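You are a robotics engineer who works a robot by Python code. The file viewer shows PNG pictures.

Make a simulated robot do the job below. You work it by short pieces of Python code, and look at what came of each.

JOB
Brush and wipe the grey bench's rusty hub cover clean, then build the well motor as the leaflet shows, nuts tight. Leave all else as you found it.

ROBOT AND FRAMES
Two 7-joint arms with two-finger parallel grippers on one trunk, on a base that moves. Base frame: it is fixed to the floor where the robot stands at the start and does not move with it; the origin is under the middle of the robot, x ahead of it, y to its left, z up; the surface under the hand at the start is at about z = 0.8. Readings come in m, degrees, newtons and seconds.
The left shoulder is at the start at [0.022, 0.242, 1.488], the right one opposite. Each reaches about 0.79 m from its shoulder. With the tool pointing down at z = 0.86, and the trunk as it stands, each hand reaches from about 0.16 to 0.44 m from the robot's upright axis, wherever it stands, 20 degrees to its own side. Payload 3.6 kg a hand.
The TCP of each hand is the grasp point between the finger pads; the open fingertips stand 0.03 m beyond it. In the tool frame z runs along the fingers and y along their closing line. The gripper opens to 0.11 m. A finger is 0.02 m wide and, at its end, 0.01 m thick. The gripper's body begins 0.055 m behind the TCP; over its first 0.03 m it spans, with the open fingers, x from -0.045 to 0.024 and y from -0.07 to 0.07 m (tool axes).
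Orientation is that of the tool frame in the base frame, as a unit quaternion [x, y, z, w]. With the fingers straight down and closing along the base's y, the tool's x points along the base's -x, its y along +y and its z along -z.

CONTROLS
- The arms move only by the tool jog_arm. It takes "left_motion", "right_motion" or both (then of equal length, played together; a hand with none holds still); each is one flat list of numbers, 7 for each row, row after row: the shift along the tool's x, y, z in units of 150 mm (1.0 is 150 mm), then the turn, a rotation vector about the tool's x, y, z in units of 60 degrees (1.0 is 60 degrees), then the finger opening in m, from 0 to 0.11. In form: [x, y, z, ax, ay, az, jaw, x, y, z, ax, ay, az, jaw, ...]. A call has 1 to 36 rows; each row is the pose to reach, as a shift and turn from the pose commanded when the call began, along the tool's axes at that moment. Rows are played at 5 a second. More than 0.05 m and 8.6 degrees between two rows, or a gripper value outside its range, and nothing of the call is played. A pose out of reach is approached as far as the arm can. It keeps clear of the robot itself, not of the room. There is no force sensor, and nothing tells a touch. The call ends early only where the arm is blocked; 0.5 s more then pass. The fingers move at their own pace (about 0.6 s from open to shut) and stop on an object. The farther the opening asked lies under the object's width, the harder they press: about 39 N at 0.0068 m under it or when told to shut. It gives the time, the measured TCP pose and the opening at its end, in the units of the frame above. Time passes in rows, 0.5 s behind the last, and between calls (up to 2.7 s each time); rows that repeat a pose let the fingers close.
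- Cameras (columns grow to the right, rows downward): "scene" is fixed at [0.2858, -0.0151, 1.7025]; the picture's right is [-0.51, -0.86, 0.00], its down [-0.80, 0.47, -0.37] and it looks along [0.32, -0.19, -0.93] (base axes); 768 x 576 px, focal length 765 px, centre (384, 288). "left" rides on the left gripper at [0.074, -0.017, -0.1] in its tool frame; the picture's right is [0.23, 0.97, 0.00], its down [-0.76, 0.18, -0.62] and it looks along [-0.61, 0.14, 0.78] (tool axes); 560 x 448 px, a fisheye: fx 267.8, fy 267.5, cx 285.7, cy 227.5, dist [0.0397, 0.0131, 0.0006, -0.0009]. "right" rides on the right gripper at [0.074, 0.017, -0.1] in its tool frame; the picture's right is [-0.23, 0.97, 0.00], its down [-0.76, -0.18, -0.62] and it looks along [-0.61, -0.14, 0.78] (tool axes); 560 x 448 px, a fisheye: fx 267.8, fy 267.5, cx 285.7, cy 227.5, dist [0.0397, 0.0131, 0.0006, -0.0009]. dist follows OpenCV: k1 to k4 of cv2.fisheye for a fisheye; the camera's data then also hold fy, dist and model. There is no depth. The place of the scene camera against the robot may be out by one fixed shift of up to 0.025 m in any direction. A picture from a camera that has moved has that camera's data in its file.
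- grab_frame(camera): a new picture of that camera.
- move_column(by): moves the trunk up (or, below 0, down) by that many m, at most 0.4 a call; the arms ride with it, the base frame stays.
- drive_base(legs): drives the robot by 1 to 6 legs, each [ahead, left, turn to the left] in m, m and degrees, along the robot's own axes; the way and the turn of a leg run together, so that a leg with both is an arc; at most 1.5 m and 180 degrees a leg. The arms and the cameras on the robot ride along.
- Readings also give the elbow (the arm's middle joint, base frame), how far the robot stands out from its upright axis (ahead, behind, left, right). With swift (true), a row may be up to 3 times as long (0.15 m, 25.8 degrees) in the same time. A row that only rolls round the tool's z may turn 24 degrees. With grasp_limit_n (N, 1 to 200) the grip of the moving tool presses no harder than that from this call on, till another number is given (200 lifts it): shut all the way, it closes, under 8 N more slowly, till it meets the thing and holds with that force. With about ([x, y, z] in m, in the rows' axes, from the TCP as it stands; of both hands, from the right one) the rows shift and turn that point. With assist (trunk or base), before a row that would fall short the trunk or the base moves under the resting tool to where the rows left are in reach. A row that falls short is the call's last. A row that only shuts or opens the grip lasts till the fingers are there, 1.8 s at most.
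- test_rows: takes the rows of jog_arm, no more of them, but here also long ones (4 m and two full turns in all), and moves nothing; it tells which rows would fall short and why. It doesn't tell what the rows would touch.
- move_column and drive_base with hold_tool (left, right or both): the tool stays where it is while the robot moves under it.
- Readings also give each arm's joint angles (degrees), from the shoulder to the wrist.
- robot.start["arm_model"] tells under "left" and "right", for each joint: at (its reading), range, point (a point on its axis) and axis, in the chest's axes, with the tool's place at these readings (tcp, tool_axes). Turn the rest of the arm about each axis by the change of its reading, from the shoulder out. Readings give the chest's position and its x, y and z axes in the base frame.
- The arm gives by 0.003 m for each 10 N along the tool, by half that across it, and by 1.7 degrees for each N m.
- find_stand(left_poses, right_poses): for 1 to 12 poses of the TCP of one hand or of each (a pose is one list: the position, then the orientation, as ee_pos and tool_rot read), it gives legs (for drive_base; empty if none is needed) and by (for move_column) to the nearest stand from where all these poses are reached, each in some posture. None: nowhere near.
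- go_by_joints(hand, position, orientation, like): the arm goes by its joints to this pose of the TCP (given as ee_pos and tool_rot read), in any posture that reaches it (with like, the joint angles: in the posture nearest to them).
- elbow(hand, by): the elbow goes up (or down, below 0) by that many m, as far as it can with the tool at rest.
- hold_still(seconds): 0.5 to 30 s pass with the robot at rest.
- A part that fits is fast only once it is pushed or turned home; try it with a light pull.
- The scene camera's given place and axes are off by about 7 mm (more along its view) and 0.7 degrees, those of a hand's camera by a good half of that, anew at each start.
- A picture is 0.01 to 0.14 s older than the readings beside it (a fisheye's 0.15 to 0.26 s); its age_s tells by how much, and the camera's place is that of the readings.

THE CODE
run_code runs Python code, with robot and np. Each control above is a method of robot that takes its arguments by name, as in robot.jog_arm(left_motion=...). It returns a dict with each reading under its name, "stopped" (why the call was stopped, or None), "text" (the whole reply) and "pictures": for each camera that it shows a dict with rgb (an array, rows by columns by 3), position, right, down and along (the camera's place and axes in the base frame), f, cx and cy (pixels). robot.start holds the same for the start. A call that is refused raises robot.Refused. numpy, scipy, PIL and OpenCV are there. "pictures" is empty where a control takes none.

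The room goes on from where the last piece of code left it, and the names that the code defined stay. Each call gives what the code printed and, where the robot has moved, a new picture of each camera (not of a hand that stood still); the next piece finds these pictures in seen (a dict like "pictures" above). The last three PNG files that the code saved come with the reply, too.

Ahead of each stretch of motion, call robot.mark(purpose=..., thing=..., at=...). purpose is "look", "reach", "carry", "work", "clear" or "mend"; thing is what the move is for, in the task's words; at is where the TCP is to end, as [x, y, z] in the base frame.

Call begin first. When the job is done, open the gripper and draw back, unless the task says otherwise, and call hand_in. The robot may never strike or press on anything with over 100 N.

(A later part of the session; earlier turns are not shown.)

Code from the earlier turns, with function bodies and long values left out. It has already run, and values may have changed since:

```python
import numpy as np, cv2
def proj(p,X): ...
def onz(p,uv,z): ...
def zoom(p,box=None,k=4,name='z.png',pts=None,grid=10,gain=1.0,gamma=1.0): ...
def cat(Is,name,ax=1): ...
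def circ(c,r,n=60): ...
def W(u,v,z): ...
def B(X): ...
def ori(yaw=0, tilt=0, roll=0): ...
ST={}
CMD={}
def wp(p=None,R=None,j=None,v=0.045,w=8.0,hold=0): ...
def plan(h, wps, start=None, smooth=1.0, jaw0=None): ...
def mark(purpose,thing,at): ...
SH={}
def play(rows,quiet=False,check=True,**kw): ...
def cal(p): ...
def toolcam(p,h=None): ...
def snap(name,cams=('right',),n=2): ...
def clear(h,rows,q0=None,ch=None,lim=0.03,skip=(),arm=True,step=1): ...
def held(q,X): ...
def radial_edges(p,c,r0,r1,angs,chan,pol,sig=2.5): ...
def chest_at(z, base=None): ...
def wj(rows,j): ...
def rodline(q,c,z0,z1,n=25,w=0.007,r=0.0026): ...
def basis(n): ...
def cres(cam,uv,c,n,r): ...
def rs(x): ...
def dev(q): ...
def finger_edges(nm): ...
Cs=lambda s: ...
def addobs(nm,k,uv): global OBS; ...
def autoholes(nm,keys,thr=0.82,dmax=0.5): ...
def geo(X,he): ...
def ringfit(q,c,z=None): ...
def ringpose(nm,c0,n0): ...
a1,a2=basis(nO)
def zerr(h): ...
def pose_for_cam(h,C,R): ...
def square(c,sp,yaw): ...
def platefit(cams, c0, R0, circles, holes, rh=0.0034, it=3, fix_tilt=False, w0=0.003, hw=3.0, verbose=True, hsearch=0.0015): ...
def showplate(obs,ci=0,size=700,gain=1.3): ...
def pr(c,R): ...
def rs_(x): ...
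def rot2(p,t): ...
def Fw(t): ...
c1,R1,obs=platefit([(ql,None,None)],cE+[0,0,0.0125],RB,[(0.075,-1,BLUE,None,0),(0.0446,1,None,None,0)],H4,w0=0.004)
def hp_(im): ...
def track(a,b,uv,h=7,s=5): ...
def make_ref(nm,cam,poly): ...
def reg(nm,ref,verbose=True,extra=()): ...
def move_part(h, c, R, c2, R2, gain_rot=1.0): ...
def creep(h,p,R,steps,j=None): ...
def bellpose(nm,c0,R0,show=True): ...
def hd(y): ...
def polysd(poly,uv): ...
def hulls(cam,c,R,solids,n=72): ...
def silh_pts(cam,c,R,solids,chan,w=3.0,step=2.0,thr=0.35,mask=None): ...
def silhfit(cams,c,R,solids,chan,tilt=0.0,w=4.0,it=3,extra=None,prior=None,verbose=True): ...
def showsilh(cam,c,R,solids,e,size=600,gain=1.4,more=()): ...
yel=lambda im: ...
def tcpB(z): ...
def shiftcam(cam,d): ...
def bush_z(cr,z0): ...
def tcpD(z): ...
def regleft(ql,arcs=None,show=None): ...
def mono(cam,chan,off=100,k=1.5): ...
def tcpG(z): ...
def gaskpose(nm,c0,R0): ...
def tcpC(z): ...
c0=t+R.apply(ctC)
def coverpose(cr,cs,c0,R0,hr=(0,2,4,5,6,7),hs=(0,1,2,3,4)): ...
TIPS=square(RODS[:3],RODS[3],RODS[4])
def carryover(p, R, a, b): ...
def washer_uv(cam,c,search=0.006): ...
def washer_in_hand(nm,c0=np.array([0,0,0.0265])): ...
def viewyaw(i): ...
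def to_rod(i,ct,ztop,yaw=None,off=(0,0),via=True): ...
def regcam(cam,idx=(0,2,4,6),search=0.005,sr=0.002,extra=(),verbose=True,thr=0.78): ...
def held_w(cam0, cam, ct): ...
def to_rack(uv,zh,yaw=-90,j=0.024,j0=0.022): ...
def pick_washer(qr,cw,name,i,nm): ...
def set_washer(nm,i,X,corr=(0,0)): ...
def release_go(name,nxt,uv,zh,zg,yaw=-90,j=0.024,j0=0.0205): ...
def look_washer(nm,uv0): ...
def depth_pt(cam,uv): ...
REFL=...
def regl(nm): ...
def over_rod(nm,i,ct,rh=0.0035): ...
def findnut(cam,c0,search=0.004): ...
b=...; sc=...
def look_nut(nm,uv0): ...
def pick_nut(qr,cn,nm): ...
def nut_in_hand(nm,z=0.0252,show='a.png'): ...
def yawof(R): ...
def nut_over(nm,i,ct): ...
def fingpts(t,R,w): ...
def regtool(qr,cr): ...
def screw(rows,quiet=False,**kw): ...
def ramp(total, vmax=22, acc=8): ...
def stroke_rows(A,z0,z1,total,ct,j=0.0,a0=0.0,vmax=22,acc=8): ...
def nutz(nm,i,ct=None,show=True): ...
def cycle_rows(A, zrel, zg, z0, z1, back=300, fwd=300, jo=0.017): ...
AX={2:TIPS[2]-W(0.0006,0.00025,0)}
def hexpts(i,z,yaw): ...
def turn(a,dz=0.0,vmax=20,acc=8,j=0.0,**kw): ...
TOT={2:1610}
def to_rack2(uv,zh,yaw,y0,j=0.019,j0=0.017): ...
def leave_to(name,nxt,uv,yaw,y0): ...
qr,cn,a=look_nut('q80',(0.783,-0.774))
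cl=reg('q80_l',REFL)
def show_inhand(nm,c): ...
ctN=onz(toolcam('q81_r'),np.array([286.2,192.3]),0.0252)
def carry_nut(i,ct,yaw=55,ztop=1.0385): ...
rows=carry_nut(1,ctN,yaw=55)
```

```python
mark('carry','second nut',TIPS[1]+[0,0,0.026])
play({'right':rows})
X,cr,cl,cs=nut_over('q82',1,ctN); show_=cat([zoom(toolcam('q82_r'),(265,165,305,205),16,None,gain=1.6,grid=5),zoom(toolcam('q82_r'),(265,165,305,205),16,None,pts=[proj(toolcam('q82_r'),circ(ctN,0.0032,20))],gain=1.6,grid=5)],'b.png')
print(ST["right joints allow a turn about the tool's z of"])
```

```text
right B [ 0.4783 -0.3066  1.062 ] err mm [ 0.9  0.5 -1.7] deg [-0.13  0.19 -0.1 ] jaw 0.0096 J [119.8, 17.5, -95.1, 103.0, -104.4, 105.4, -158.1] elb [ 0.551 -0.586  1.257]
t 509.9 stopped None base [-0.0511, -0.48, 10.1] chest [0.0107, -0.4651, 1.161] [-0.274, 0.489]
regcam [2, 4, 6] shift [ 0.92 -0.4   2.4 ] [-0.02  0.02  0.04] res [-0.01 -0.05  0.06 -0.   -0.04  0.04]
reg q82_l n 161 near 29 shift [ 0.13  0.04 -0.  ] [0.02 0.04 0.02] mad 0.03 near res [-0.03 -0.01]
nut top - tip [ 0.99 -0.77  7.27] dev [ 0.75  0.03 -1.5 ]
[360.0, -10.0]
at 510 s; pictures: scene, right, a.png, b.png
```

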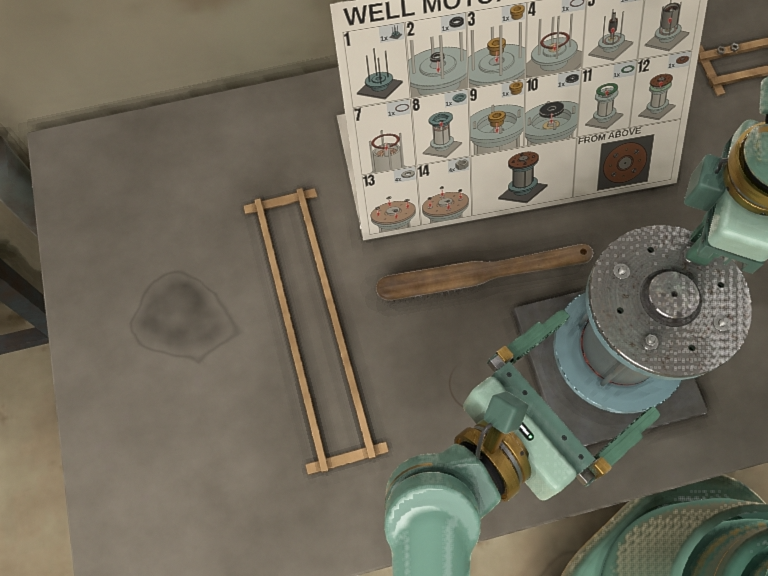

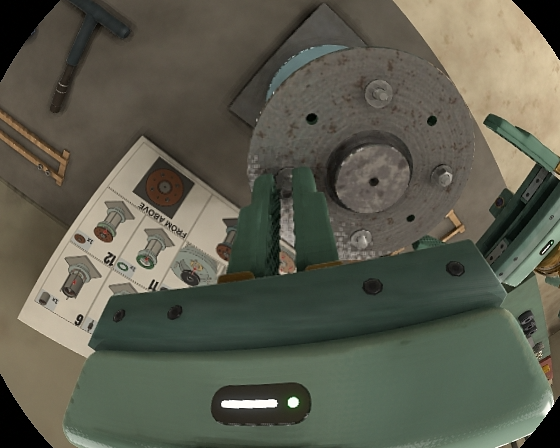

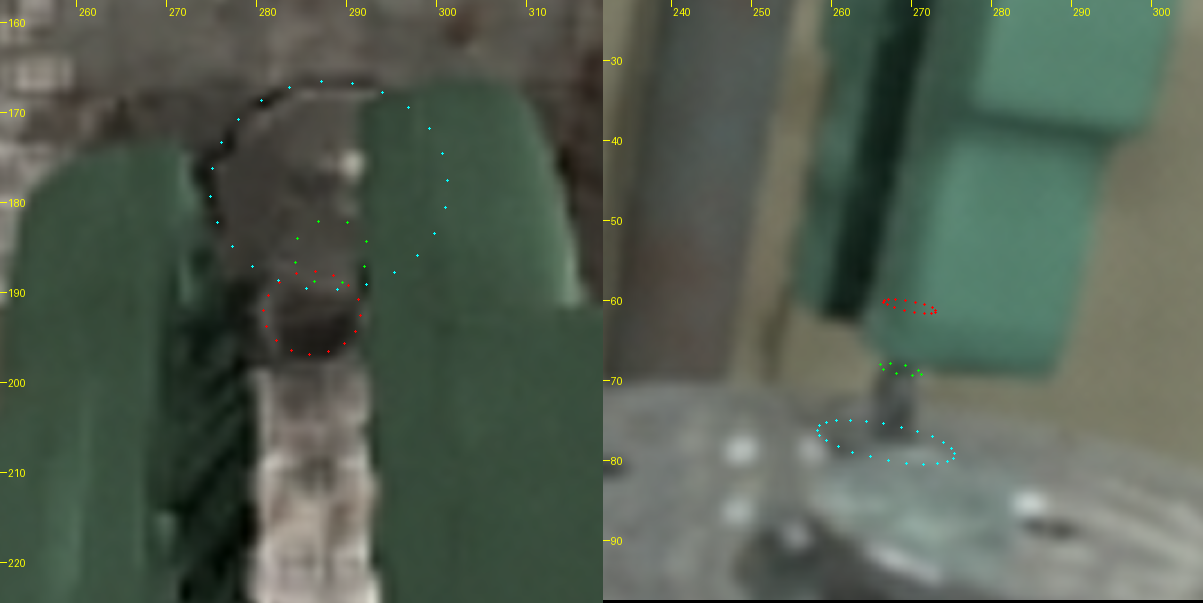

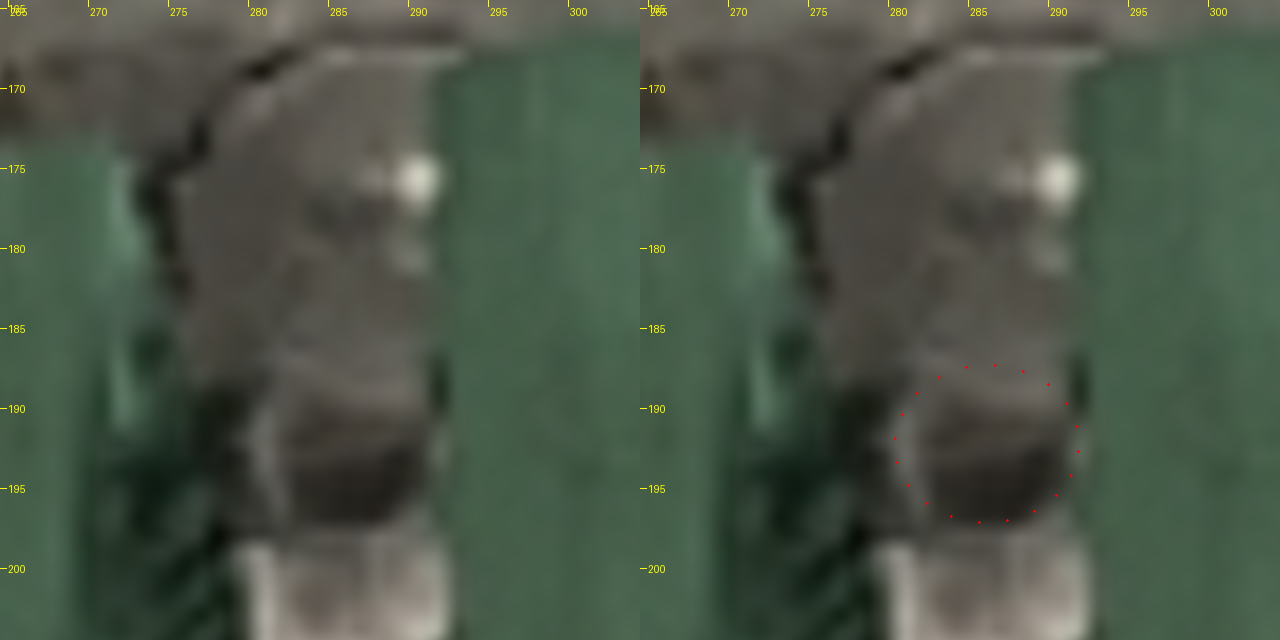

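```python
def seat_nut(X,i,nm,zc=1.0568):
    p,R=CMD['right']; d=np.r_[-(X-TIPS[i])[:2]*0.8,zc-p[2]]
    play({'right':[(p+d*[a,a,b],R,0.0) for a,b in ((0.8,0.1),(1,0.25),(1,0.5),(1,0.8),(1,1),(1,1))]})
    return nut_over(nm,i,ctN)
X,cr,cl,cs=seat_nut(X,1,'q83'); t,Rr=regtool(cal('q83_r'),cr); print('tcp-cmd',B(t-CMD['right'][0])*1000)
```

```text
right B [ 0.4768 -0.3061  1.0585] err mm [0.  0.4 1.7] deg [-0.16  0.03 -0.1 ] jaw 0.0096 J [119.2, 17.3, -95.3, 103.1, -104.8, 104.9, -157.6] elb [ 0.548 -0.584  1.259]
t 511.4 stopped None base [-0.0511, -0.48, 10.1] chest [0.0106, -0.4655, 1.1611] [-0.274, 0.489]
regcam [2, 4, 6] shift [ 1.35 -1.02  1.06] [-0.02 -0.    0.12] res [ 0.04 -0.05  0.01  0.   -0.04  0.04]
reg q83_l n 164 near 31 shift [0.03 0.07 0.04] [0.02 0.04 0.01] mad 0.03 near res [-0.02  0.02]
nut top - tip [ 0.38 -0.06  0.99] dev [0.53 0.62 0.42]
tcp-cmd [ 1.7799 -0.3038  1.4746]
at 511 s; pictures: scene, right, a.png
```

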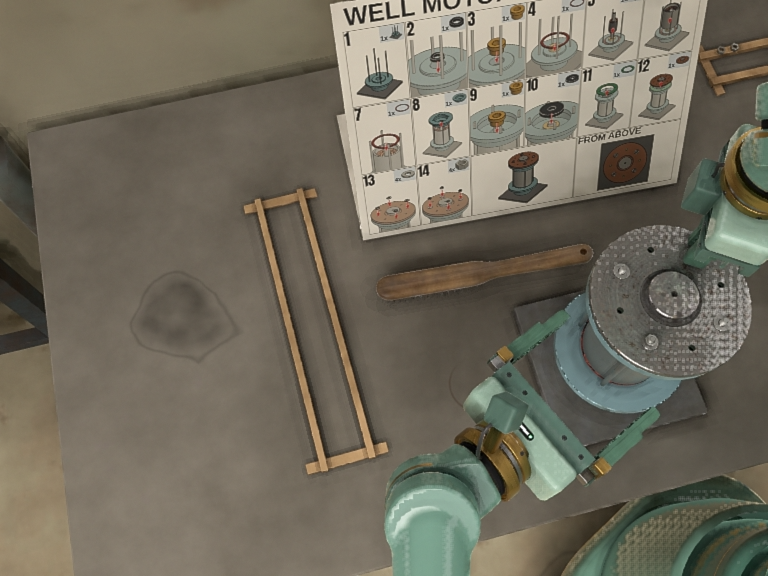

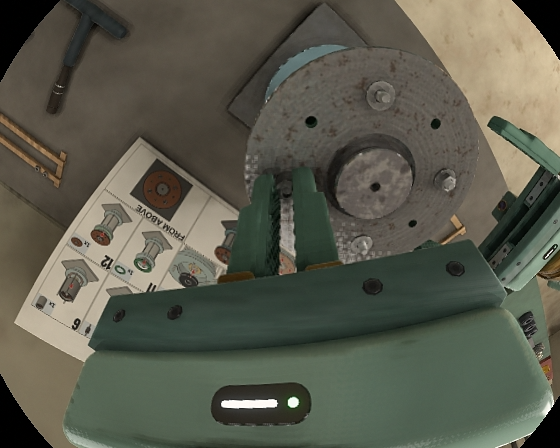

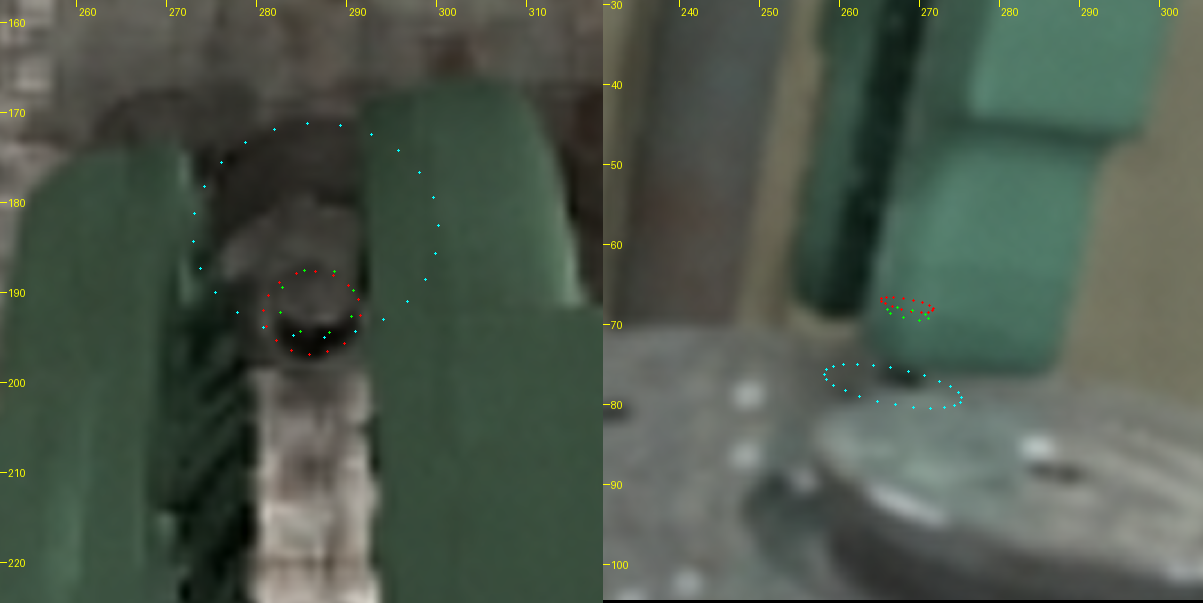

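```python
def start_nut(i,name,ct,first=318,off=(0.0008,0.0002)):
    AX[i]=TIPS[i]-W(off[0],off[1],0); p,R=CMD['right']; mark('work',name,TIPS[i]+[0,0,0.0225])
    A0=(p+R.apply(ct))[:2]; rows=stroke_rows(AX[i][:2],p[2]-0.0002,p[2]-0.0012,first,ct,vmax=20,acc=6)
    rows=[(np.r_[r[0][:2]+(A0-AX[i][:2])*max(0,1-(k+1)/4),r[0][2]],r[1],r[2]) for k,r in enumerate(rows)]
    screw(rows,swift=True); TOT[i]=first
    rows=cycle_rows(AX[i],1.0567,1.0565,1.0555,1.0547); screw(rows,swift=True); TOT[i]+=300
start_nut(1,'second nut',ctN)
t,Rr,cr,cl=nutz('q84',1)
zoom(cl,(250,55,285,90),20,'b.png',pts=[proj(cl,hexpts(1,1.0331-0.0016,-263)),proj(cl,circ(TIPS[1],0.002,8))],gain=1.8,grid=5)
```

```text
right B [ 0.4786 -0.3064  1.0571] err mm [0.3 0.6 1.5] deg [ 0.16  0.03 -0.01] jaw 0.0096 J [98.2, 15.4, -71.3, 103.6, -139.9, 138.0, 144.7] elb [ 0.564 -0.569  1.16 ]
t 515.6 stopped None base [-0.0511, -0.48, 10.1] chest [0.0108, -0.4634, 1.1602] [-0.274, 0.489]
right B [ 0.4789 -0.3051  1.0559] err mm [1.  0.6 1.2] deg [-0.09 -0.35 -0.24] jaw 0.0095 J [98.9, 15.3, -72.6, 103.4, -138.6, 136.4, 146.3] elb [ 0.563 -0.567  1.162]
t 523.1 stopped None base [-0.0511, -0.48, 10.1] chest [0.0115, -0.4649, 1.161] [-0.274, 0.489]
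q84 tcp-tip [ 0.48 -0.21 23.5 ] tcp-cmd [ 1.28 -0.01  0.88] tips z 1.0256
at 523 s; pictures: scene, right, a.png, b.png
```

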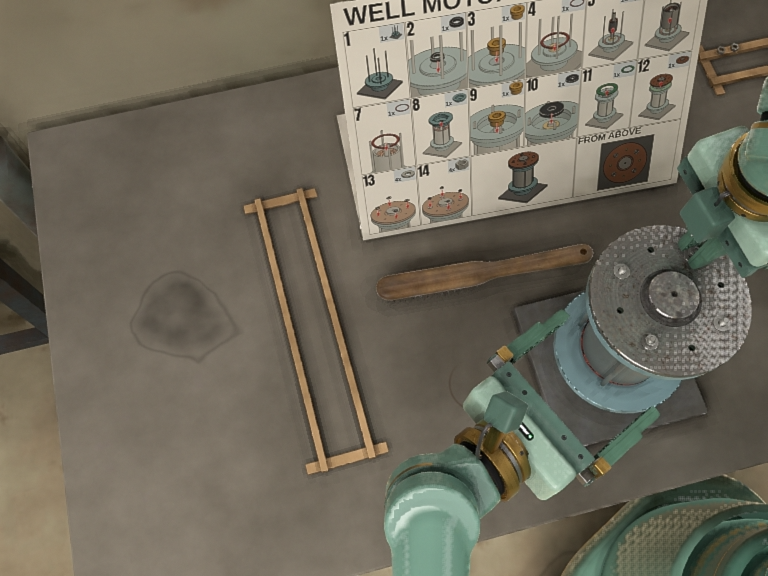

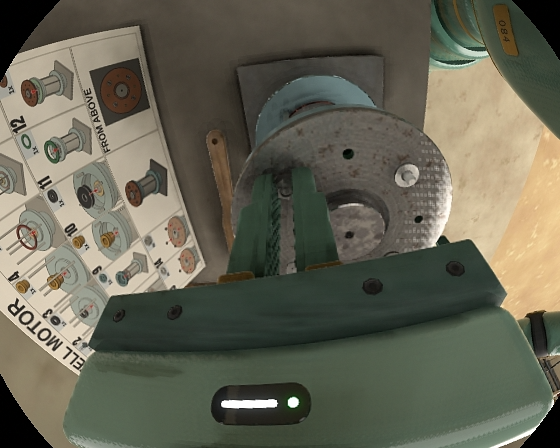

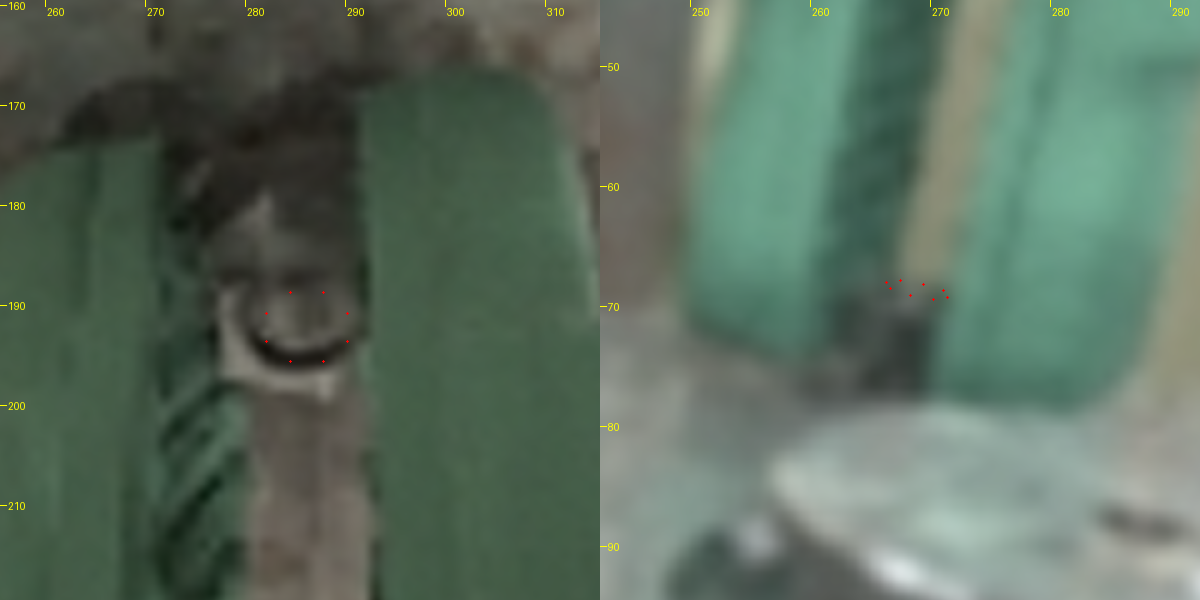

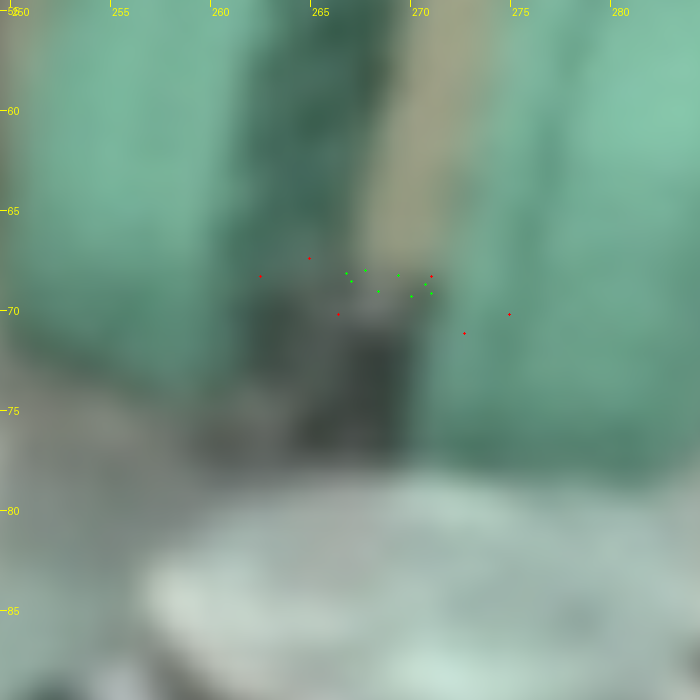

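```python
AX[1]=AX[1]-W(0.0002,-0.0002,0)
def run_down(i,n=4):
    for k in range(n):
        z=1.0552-0.0002*k; rows=cycle_rows(AX[i],None,z,z,max(z-0.0007,1.054)); screw(rows,swift=True); TOT[i]+=300
        if ST['right_gripper_width']>0.0098: break
    print(TOT)
run_down(1)
t,Rr,cr,cl=nutz('q85',1)
zoom(cl,(250,55,285,90),20,'b.png',pts=[proj(cl,hexpts(1,1.0279,-263)),proj(cl,circ(TIPS[1],0.002,8))],gain=1.8,grid=5)
```

```text
right B [ 0.4788 -0.305   1.0557] err mm [1.2 0.5 1.2] deg [-0.32 -0.06 -0.41] jaw 0.0095 J [99.7, 15.3, -73.5, 103.1, -136.9, 135.2, 147.2] elb [ 0.564 -0.565  1.164]
t 530.8 stopped None base [-0.0511, -0.4801, 10.1] chest [0.0122, -0.4656, 1.1595] [-0.274, 0.489]
right B [ 0.4778 -0.3069  1.054 ] err mm [ 0.2 -1.3 -0.3] deg [-0.48 -0.1  -0.24] jaw 0.0095 J [99.5, 15.3, -73.6, 103.0, -137.1, 135.3, 146.7] elb [ 0.563 -0.568  1.165]
t 538.2 stopped None base [-0.0511, -0.48, 10.1] chest [0.0105, -0.4658, 1.1608] [-0.274, 0.489]
right B [ 0.4777 -0.3064  1.0538] err mm [ 0.1 -0.9 -0.3] deg [-0.29 -0.22 -0.17] jaw 0.0095 J [100.0, 15.5, -74.3, 103.1, -136.0, 133.9, 147.6] elb [ 0.566 -0.567  1.167]
t 545.7 stopped None base [-0.0511, -0.4801, 10.1] chest [0.0106, -0.4659, 1.1608] [-0.274, 0.489]
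right B [ 0.4778 -0.3064  1.0538] err mm [ 0.2 -0.8 -0.2] deg [-0.25  0.03 -0.24] jaw 0.0102 J [100.9, 15.8, -74.8, 103.2, -134.2, 132.7, 148.5] elb [ 0.565 -0.571  1.165]
t 553.3 stopped None base [-0.0511, -0.48, 10.1] chest [0.0123, -0.4658, 1.1586] [-0.274, 0.489]
{2: 1932, 1: 1818}
q85 tcp-tip [ 0.48  0.42 22.12] tcp-cmd [1.48 0.42 0.21] tips z 1.0242
at 553 s; pictures: scene, a.png, b.png
```

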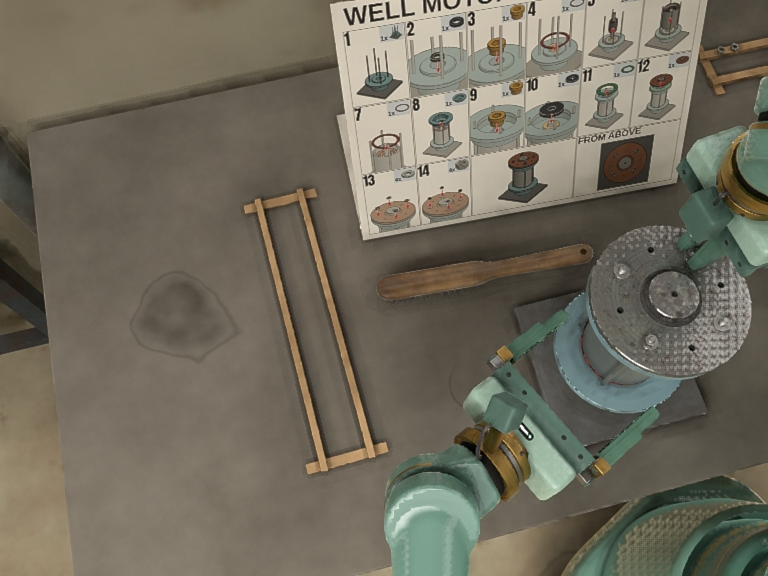

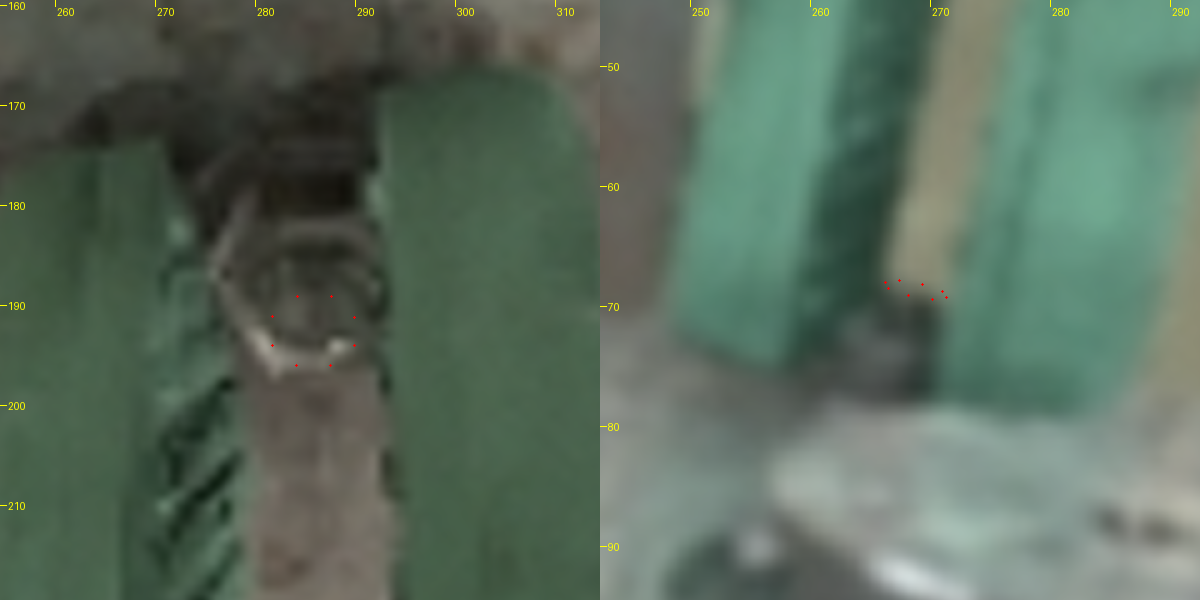

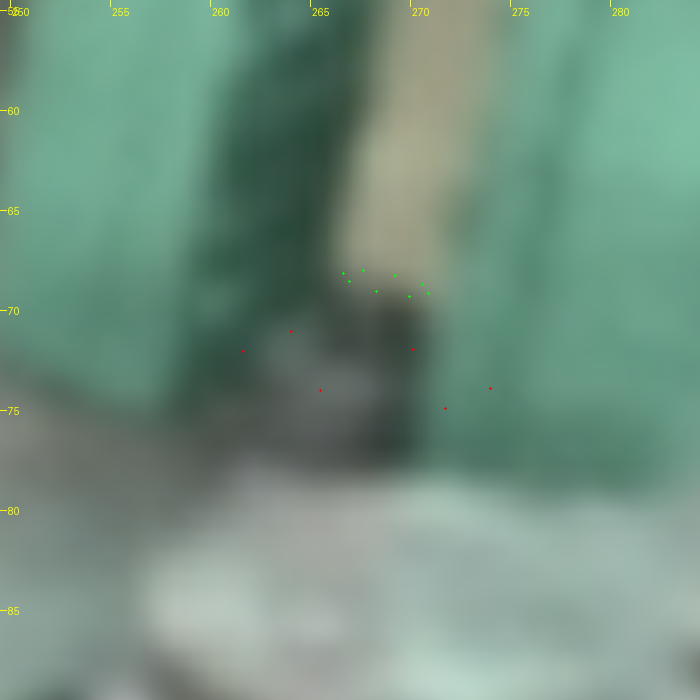

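```python
rows=to_rack2((0.825,-0.598),0.849,-69,-263); print(len(rows)); clear('right',rows[4:],lim=0.035)
leave_to('second nut','third nut',(0.825,-0.598),-69,-263)
qr,cn,a=look_nut('q86',(0.825,-0.598))
c0,a0,sc,b=findnut(qr,W(0.825,-0.578,0.814)); print(B(c0),a0,sc,b)
```

```text
32
rows 28 ikerr 0.0001 q [  94.   41. -105.   45. -105.   86. -107.] elbow [ 0.57 -0.71  1.12] [(19.0, 'fing', 'table', 26), (29.1, 'cam', 'leaflet', 15), (33.1, 'fing', 'stator', 0)]
Traceback (most recent call last):
  File "code235", line 2, in <module>
    leave_to('second nut','third nut',(0.825,-0.598),-69,-263)
    ~~~~~~~~^^^^^^^^^^^^^^^^^^^^^^^^^^^^^^^^^^^^^^^^^^^^^^^^^^
  File "code228", line 3, in leave_to
    rows=to_rack2(uv,0.849,yaw,y0); mark('reach',nxt,W(uv[0],uv[1],0.8392)); play({'right':rows})
                                                                             ~~~~^^^^^^^^^^^^^^^^
Short: 32 rows: right hand would fall short: row 26, 27, 28, 29, 30, 31, 32 (row 26: joint 5, 7 at its end (1 is at the shoulder); short by 0.007 m and 78.0 degrees; another posture of the arm reaches the last pose; with assist the robot looks for a place from which the rows are in reach)
at 554 s; pictures: scene, right
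```

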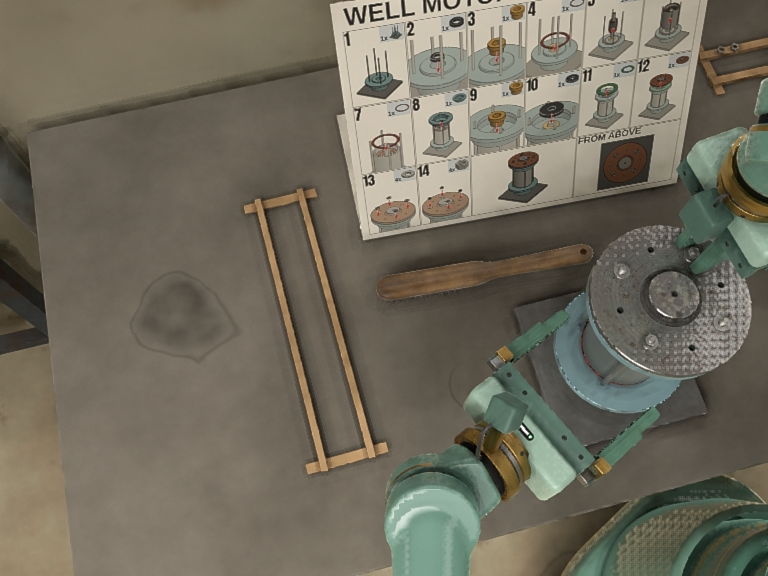

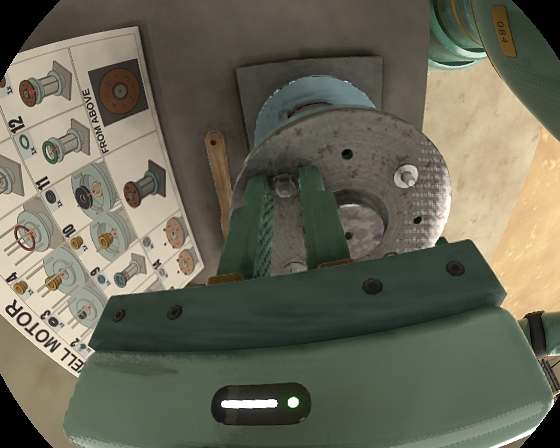

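```python
rows=to_rack2((0.825,-0.578),0.849,-114,-263); print(len(rows)); clear('right',rows[4:],lim=0.035)
mark('reach','third nut',W(0.825,-0.578,0.8392)); play({'right':rows})
qr,cn,a=look_nut('q86',(0.825,-0.578))
c1,a1,sc,b=findnut(qr,W(0.825,-0.598,0.814)); print(B(c1),a1,sc,b)
```

```text
26
rows 22 ikerr 0.0001 q [  92.   39. -101.   44. -109.   89.  -61.] elbow [ 0.57 -0.7   1.11] [(19.0, 'fing', 'table', 20)]
right B [ 0.8236 -0.5777  0.8494] err mm [-1.4  0.3  0.4] deg [-0.46  0.36 -0.05] jaw 0.0193 J [91.4, 38.5, -99.9, 43.3, -110.0, 89.5, -61.7] elb [ 0.569 -0.692  1.111]
t 559.5 stopped None base [-0.0511, -0.48, 10.1] chest [0.0123, -0.4659, 1.1586] [-0.274, 0.489]
[-0.4985 -0.0721  0.3901]
[ 0.8262 -0.5776  0.814 ] flat normal 36 0.9 0.87 hole c [ 826.16 -577.78  814.  ] r 3.27 n 60/60 rms 0.08
Traceback (most recent call last):
  File "code236", line 4, in <module>
    c1,a1,sc,b=findnut(qr,W(0.825,-0.598,0.814)); print(B(c1),a1,sc,b)
               ~~~~~~~^^^^^^^^^^^^^^^^^^^^^^^^^^
  File "code206", line 4, in findnut
    uv,sc=findhole(cam,c0,0.003,search=search); c=onz(cam,uv,c0[2])
                                                  ~~~^^^^^^^^^^^^^^
IndexError: too many indices for array: array is 0-dimensional, but 1 were indexed
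at 560 s; pictures: scene, right, a.png
```

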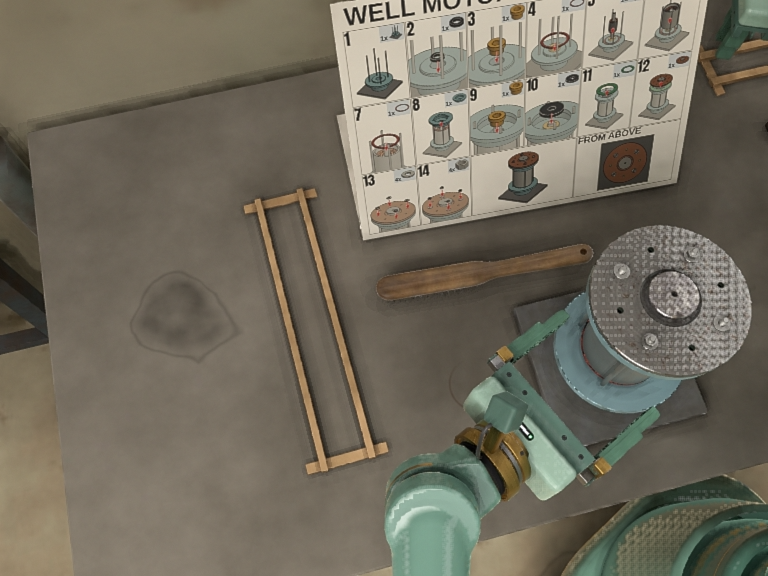

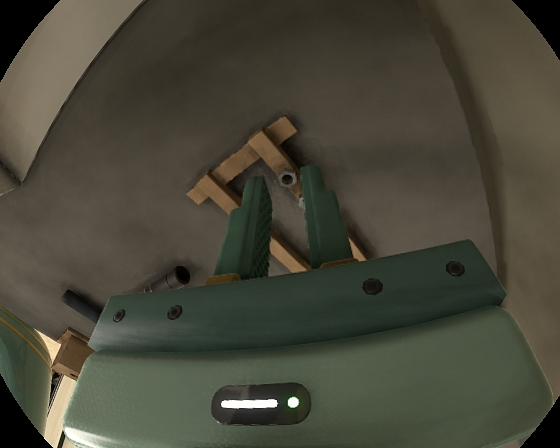

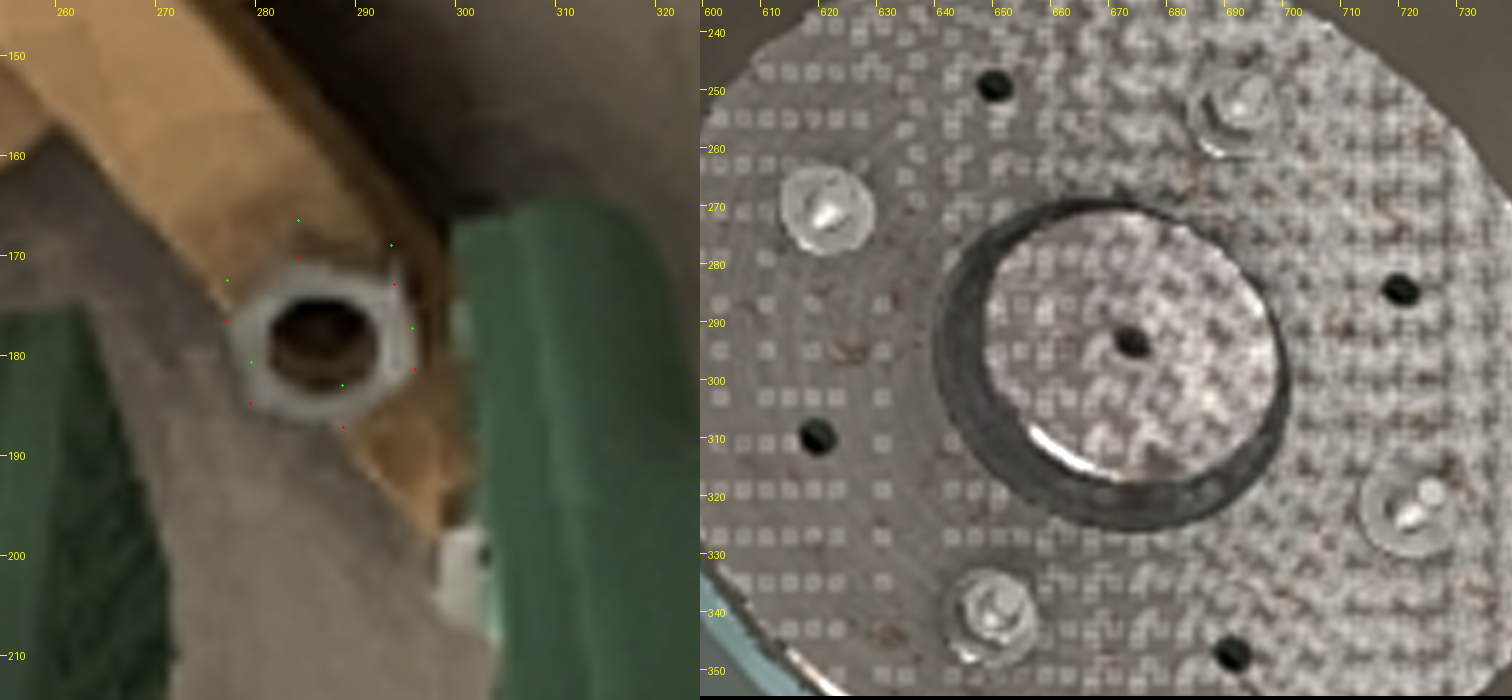

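```python
Rq=qr['tool'][1]; c_=onz(qr,proj(qr,cn),0.8146)
gaps=[Rq.inv().apply(onz(qr,np.array(px),0.8146)-c_)*1000 for px in ((299,197.7),(302.5,197),(298.2,204.5))]; print(np.round(gaps,1))
assert max(g[0] for g in gaps)<-11.3
pc,R=pick_nut(qr,cn,'q87'); show_inhand('q87_r',np.array([-0.0007,0.0002,0.0252]))
```

```text
[[-14.4   4.4   0.1]
 [-14.4   6.6   0.1]
 [-19.2   2.9   0.2]]
right B [ 0.826  -0.5756  0.8381] err mm [-0.9  1.6 -0.7] deg [-0.39  0.27 -0.1 ] jaw 0.0097 J [90.1, 36.8, -99.5, 40.0, -109.4, 88.6, -63.0] elb [ 0.57  -0.686  1.108]
t 561.1 stopped None base [-0.0511, -0.48, 10.1] chest [0.0123, -0.466, 1.1586] [-0.274, 0.489]
[ 0.1621 -1.0857 -0.864 ]
at 561 s; pictures: scene, right, a.png
```

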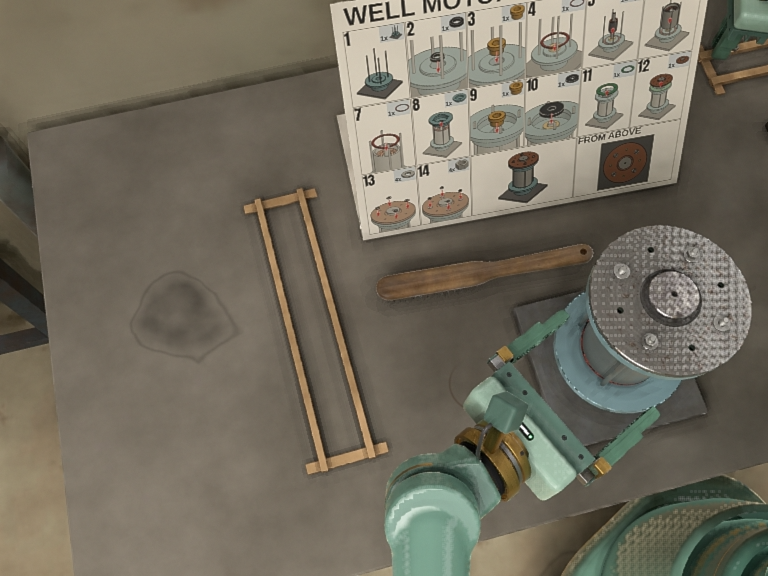

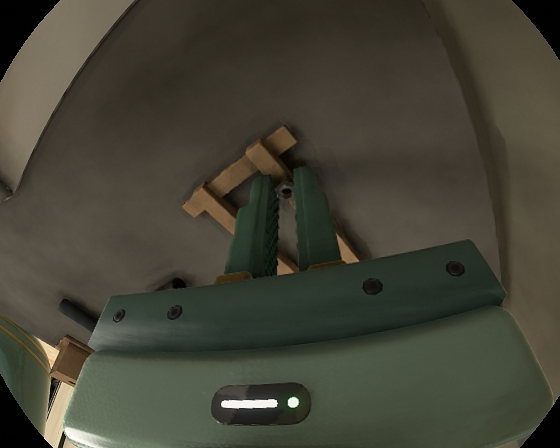

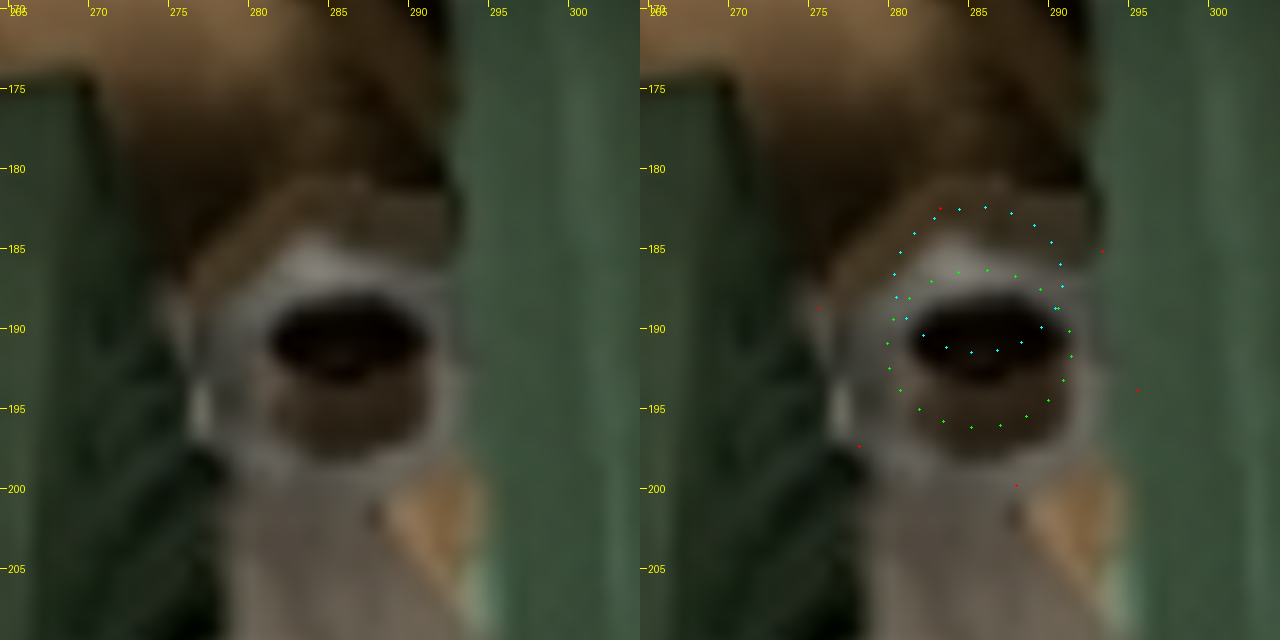

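```python
snap('q87b',('right',),n=3); ctN=onz(toolcam('q87b_r'),np.array([286.1,193.0]),0.0252); print(ctN*1000,ST['right_gripper_width'])
show_inhand('q87b_r',ctN)
rows=carry_nut(0,ctN,yaw=55); print(len(rows)); q=clear('right',wj(rows[2:],0.012),lim=0.035)
```

```text
[-1.7862  0.1704 25.2   ] 0.0097
29
rows 27 ikerr 0.0001 q [ 121.    5.  -97.   86. -102.  104. -162.] elbow [ 0.53 -0.52  1.26] [(4.0, 'fing', 'rod0', 25), (9.7, 'fing', 'shaft', 25), (11.7, 'fing', 'stator', 25), (28.3, 'cam', 'leaflet', 3), (31.4, 'fing', 'rod1', 19), (34.0, 'fing', 'table', 0)]
at 561 s; pictures: a.png
```

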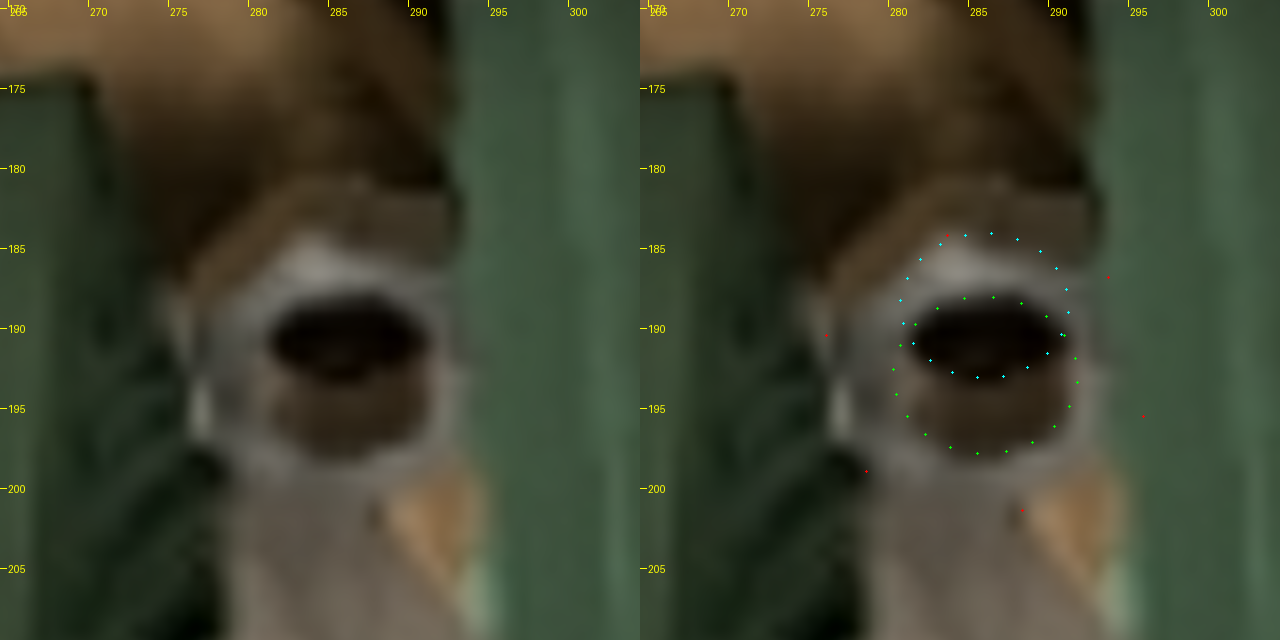

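```python
cat([zoom(SH[n],(225,155,345,290),5,None,gain=1.5,grid=10) for n in ('q81_r','q87b_r')],'a.png')
r=robot.grab_frame(camera='right'); print(r['text'][:400]); print({k:v for k,v in r['pictures']['right'].items() if k!='rgb'})
```

```text
taken
{'position': array([ 0.6968, -0.7382,  0.9377]), 'right': array([ 0.6   , -0.8   , -0.0012]), 'down': array([-0.622 , -0.4675,  0.6282]), 'along': array([-0.5031, -0.3762, -0.7781]), 'f': 267.8, 'cx': 285.7, 'cy': 227.5, 'fy': 267.5, 'dist': array([ 0.0397,  0.0131,  0.0006, -0.0009]), 'model': 'fisheye', 'age_s': 0.225}
at 561 s; pictures: a.png
```

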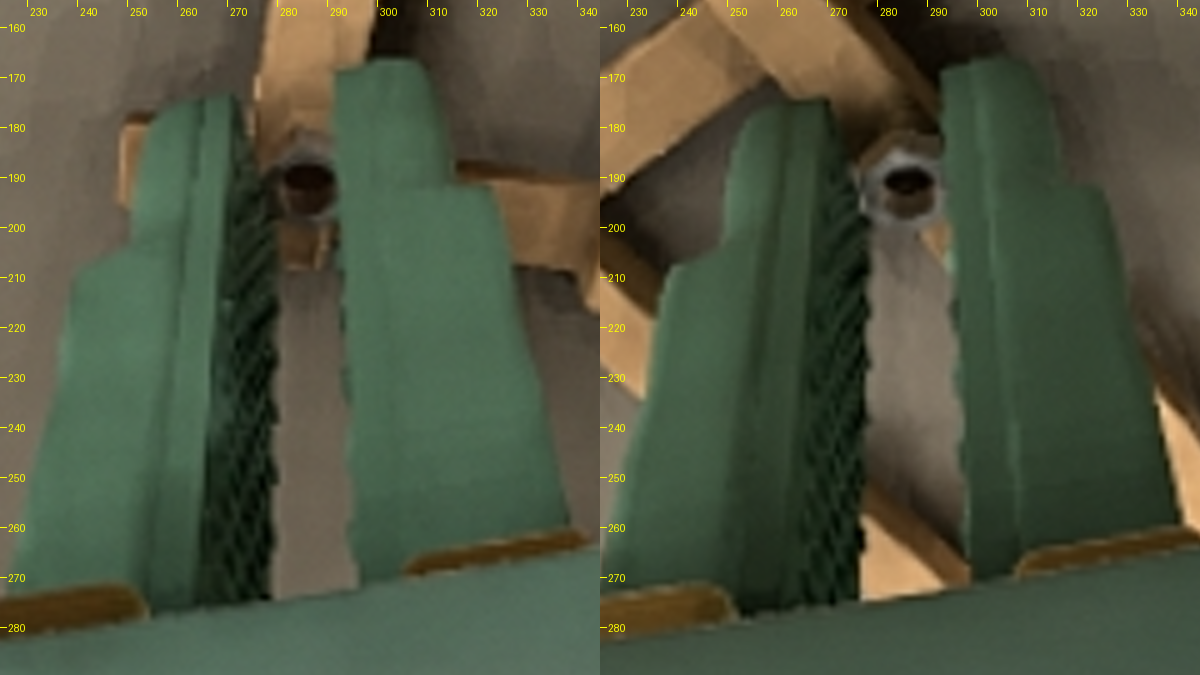

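```python
rows=carry_nut(0,ctN,yaw=52)
mark('carry','third nut',TIPS[0]+[0,0,0.026])
play({'right':rows})
X,cr,cl,cs=nut_over('q88',0,ctN); tc=toolcam('q88_r'); cat([zoom(tc,(265,165,305,205),16,None,gain=1.6,grid=5),zoom(tc,(265,165,305,205),16,None,pts=[proj(tc,circ(ctN,0.0032,20))],gain=1.6,grid=5)],'b.png')
print(ST["right joints allow a turn about the tool's z of"])
```

```text
right B [ 0.4782 -0.2342  1.063 ] err mm [ 1.3  1.4 -0.7] deg [-0.19 -0.13  0.11] jaw 0.0096 J [120.4, 4.4, -97.8, 85.7, -101.7, 103.7, -159.5] elb [ 0.525 -0.519  1.265]
t 567.0 stopped None base [-0.0511, -0.48, 10.1] chest [0.0109, -0.4651, 1.1618] [-0.274, 0.489]
regcam [0, 2, 6] shift [ 1.25 -1.91  3.14] [-0.01  0.03  0.13] res [ 0.06 -0.08  0.04  0.03 -0.1   0.04]
reg q88_l n 163 near 29 shift [ 0.07 -0.03 -0.21] [0.02 0.02 0.03] mad 0.02 near res [0. 0.]
nut top - tip [0.97 0.05 8.18] dev [ 0.43  2.2  -1.33]
[360.0, -10.0]
at 567 s; pictures: scene, right, a.png, b.png
```

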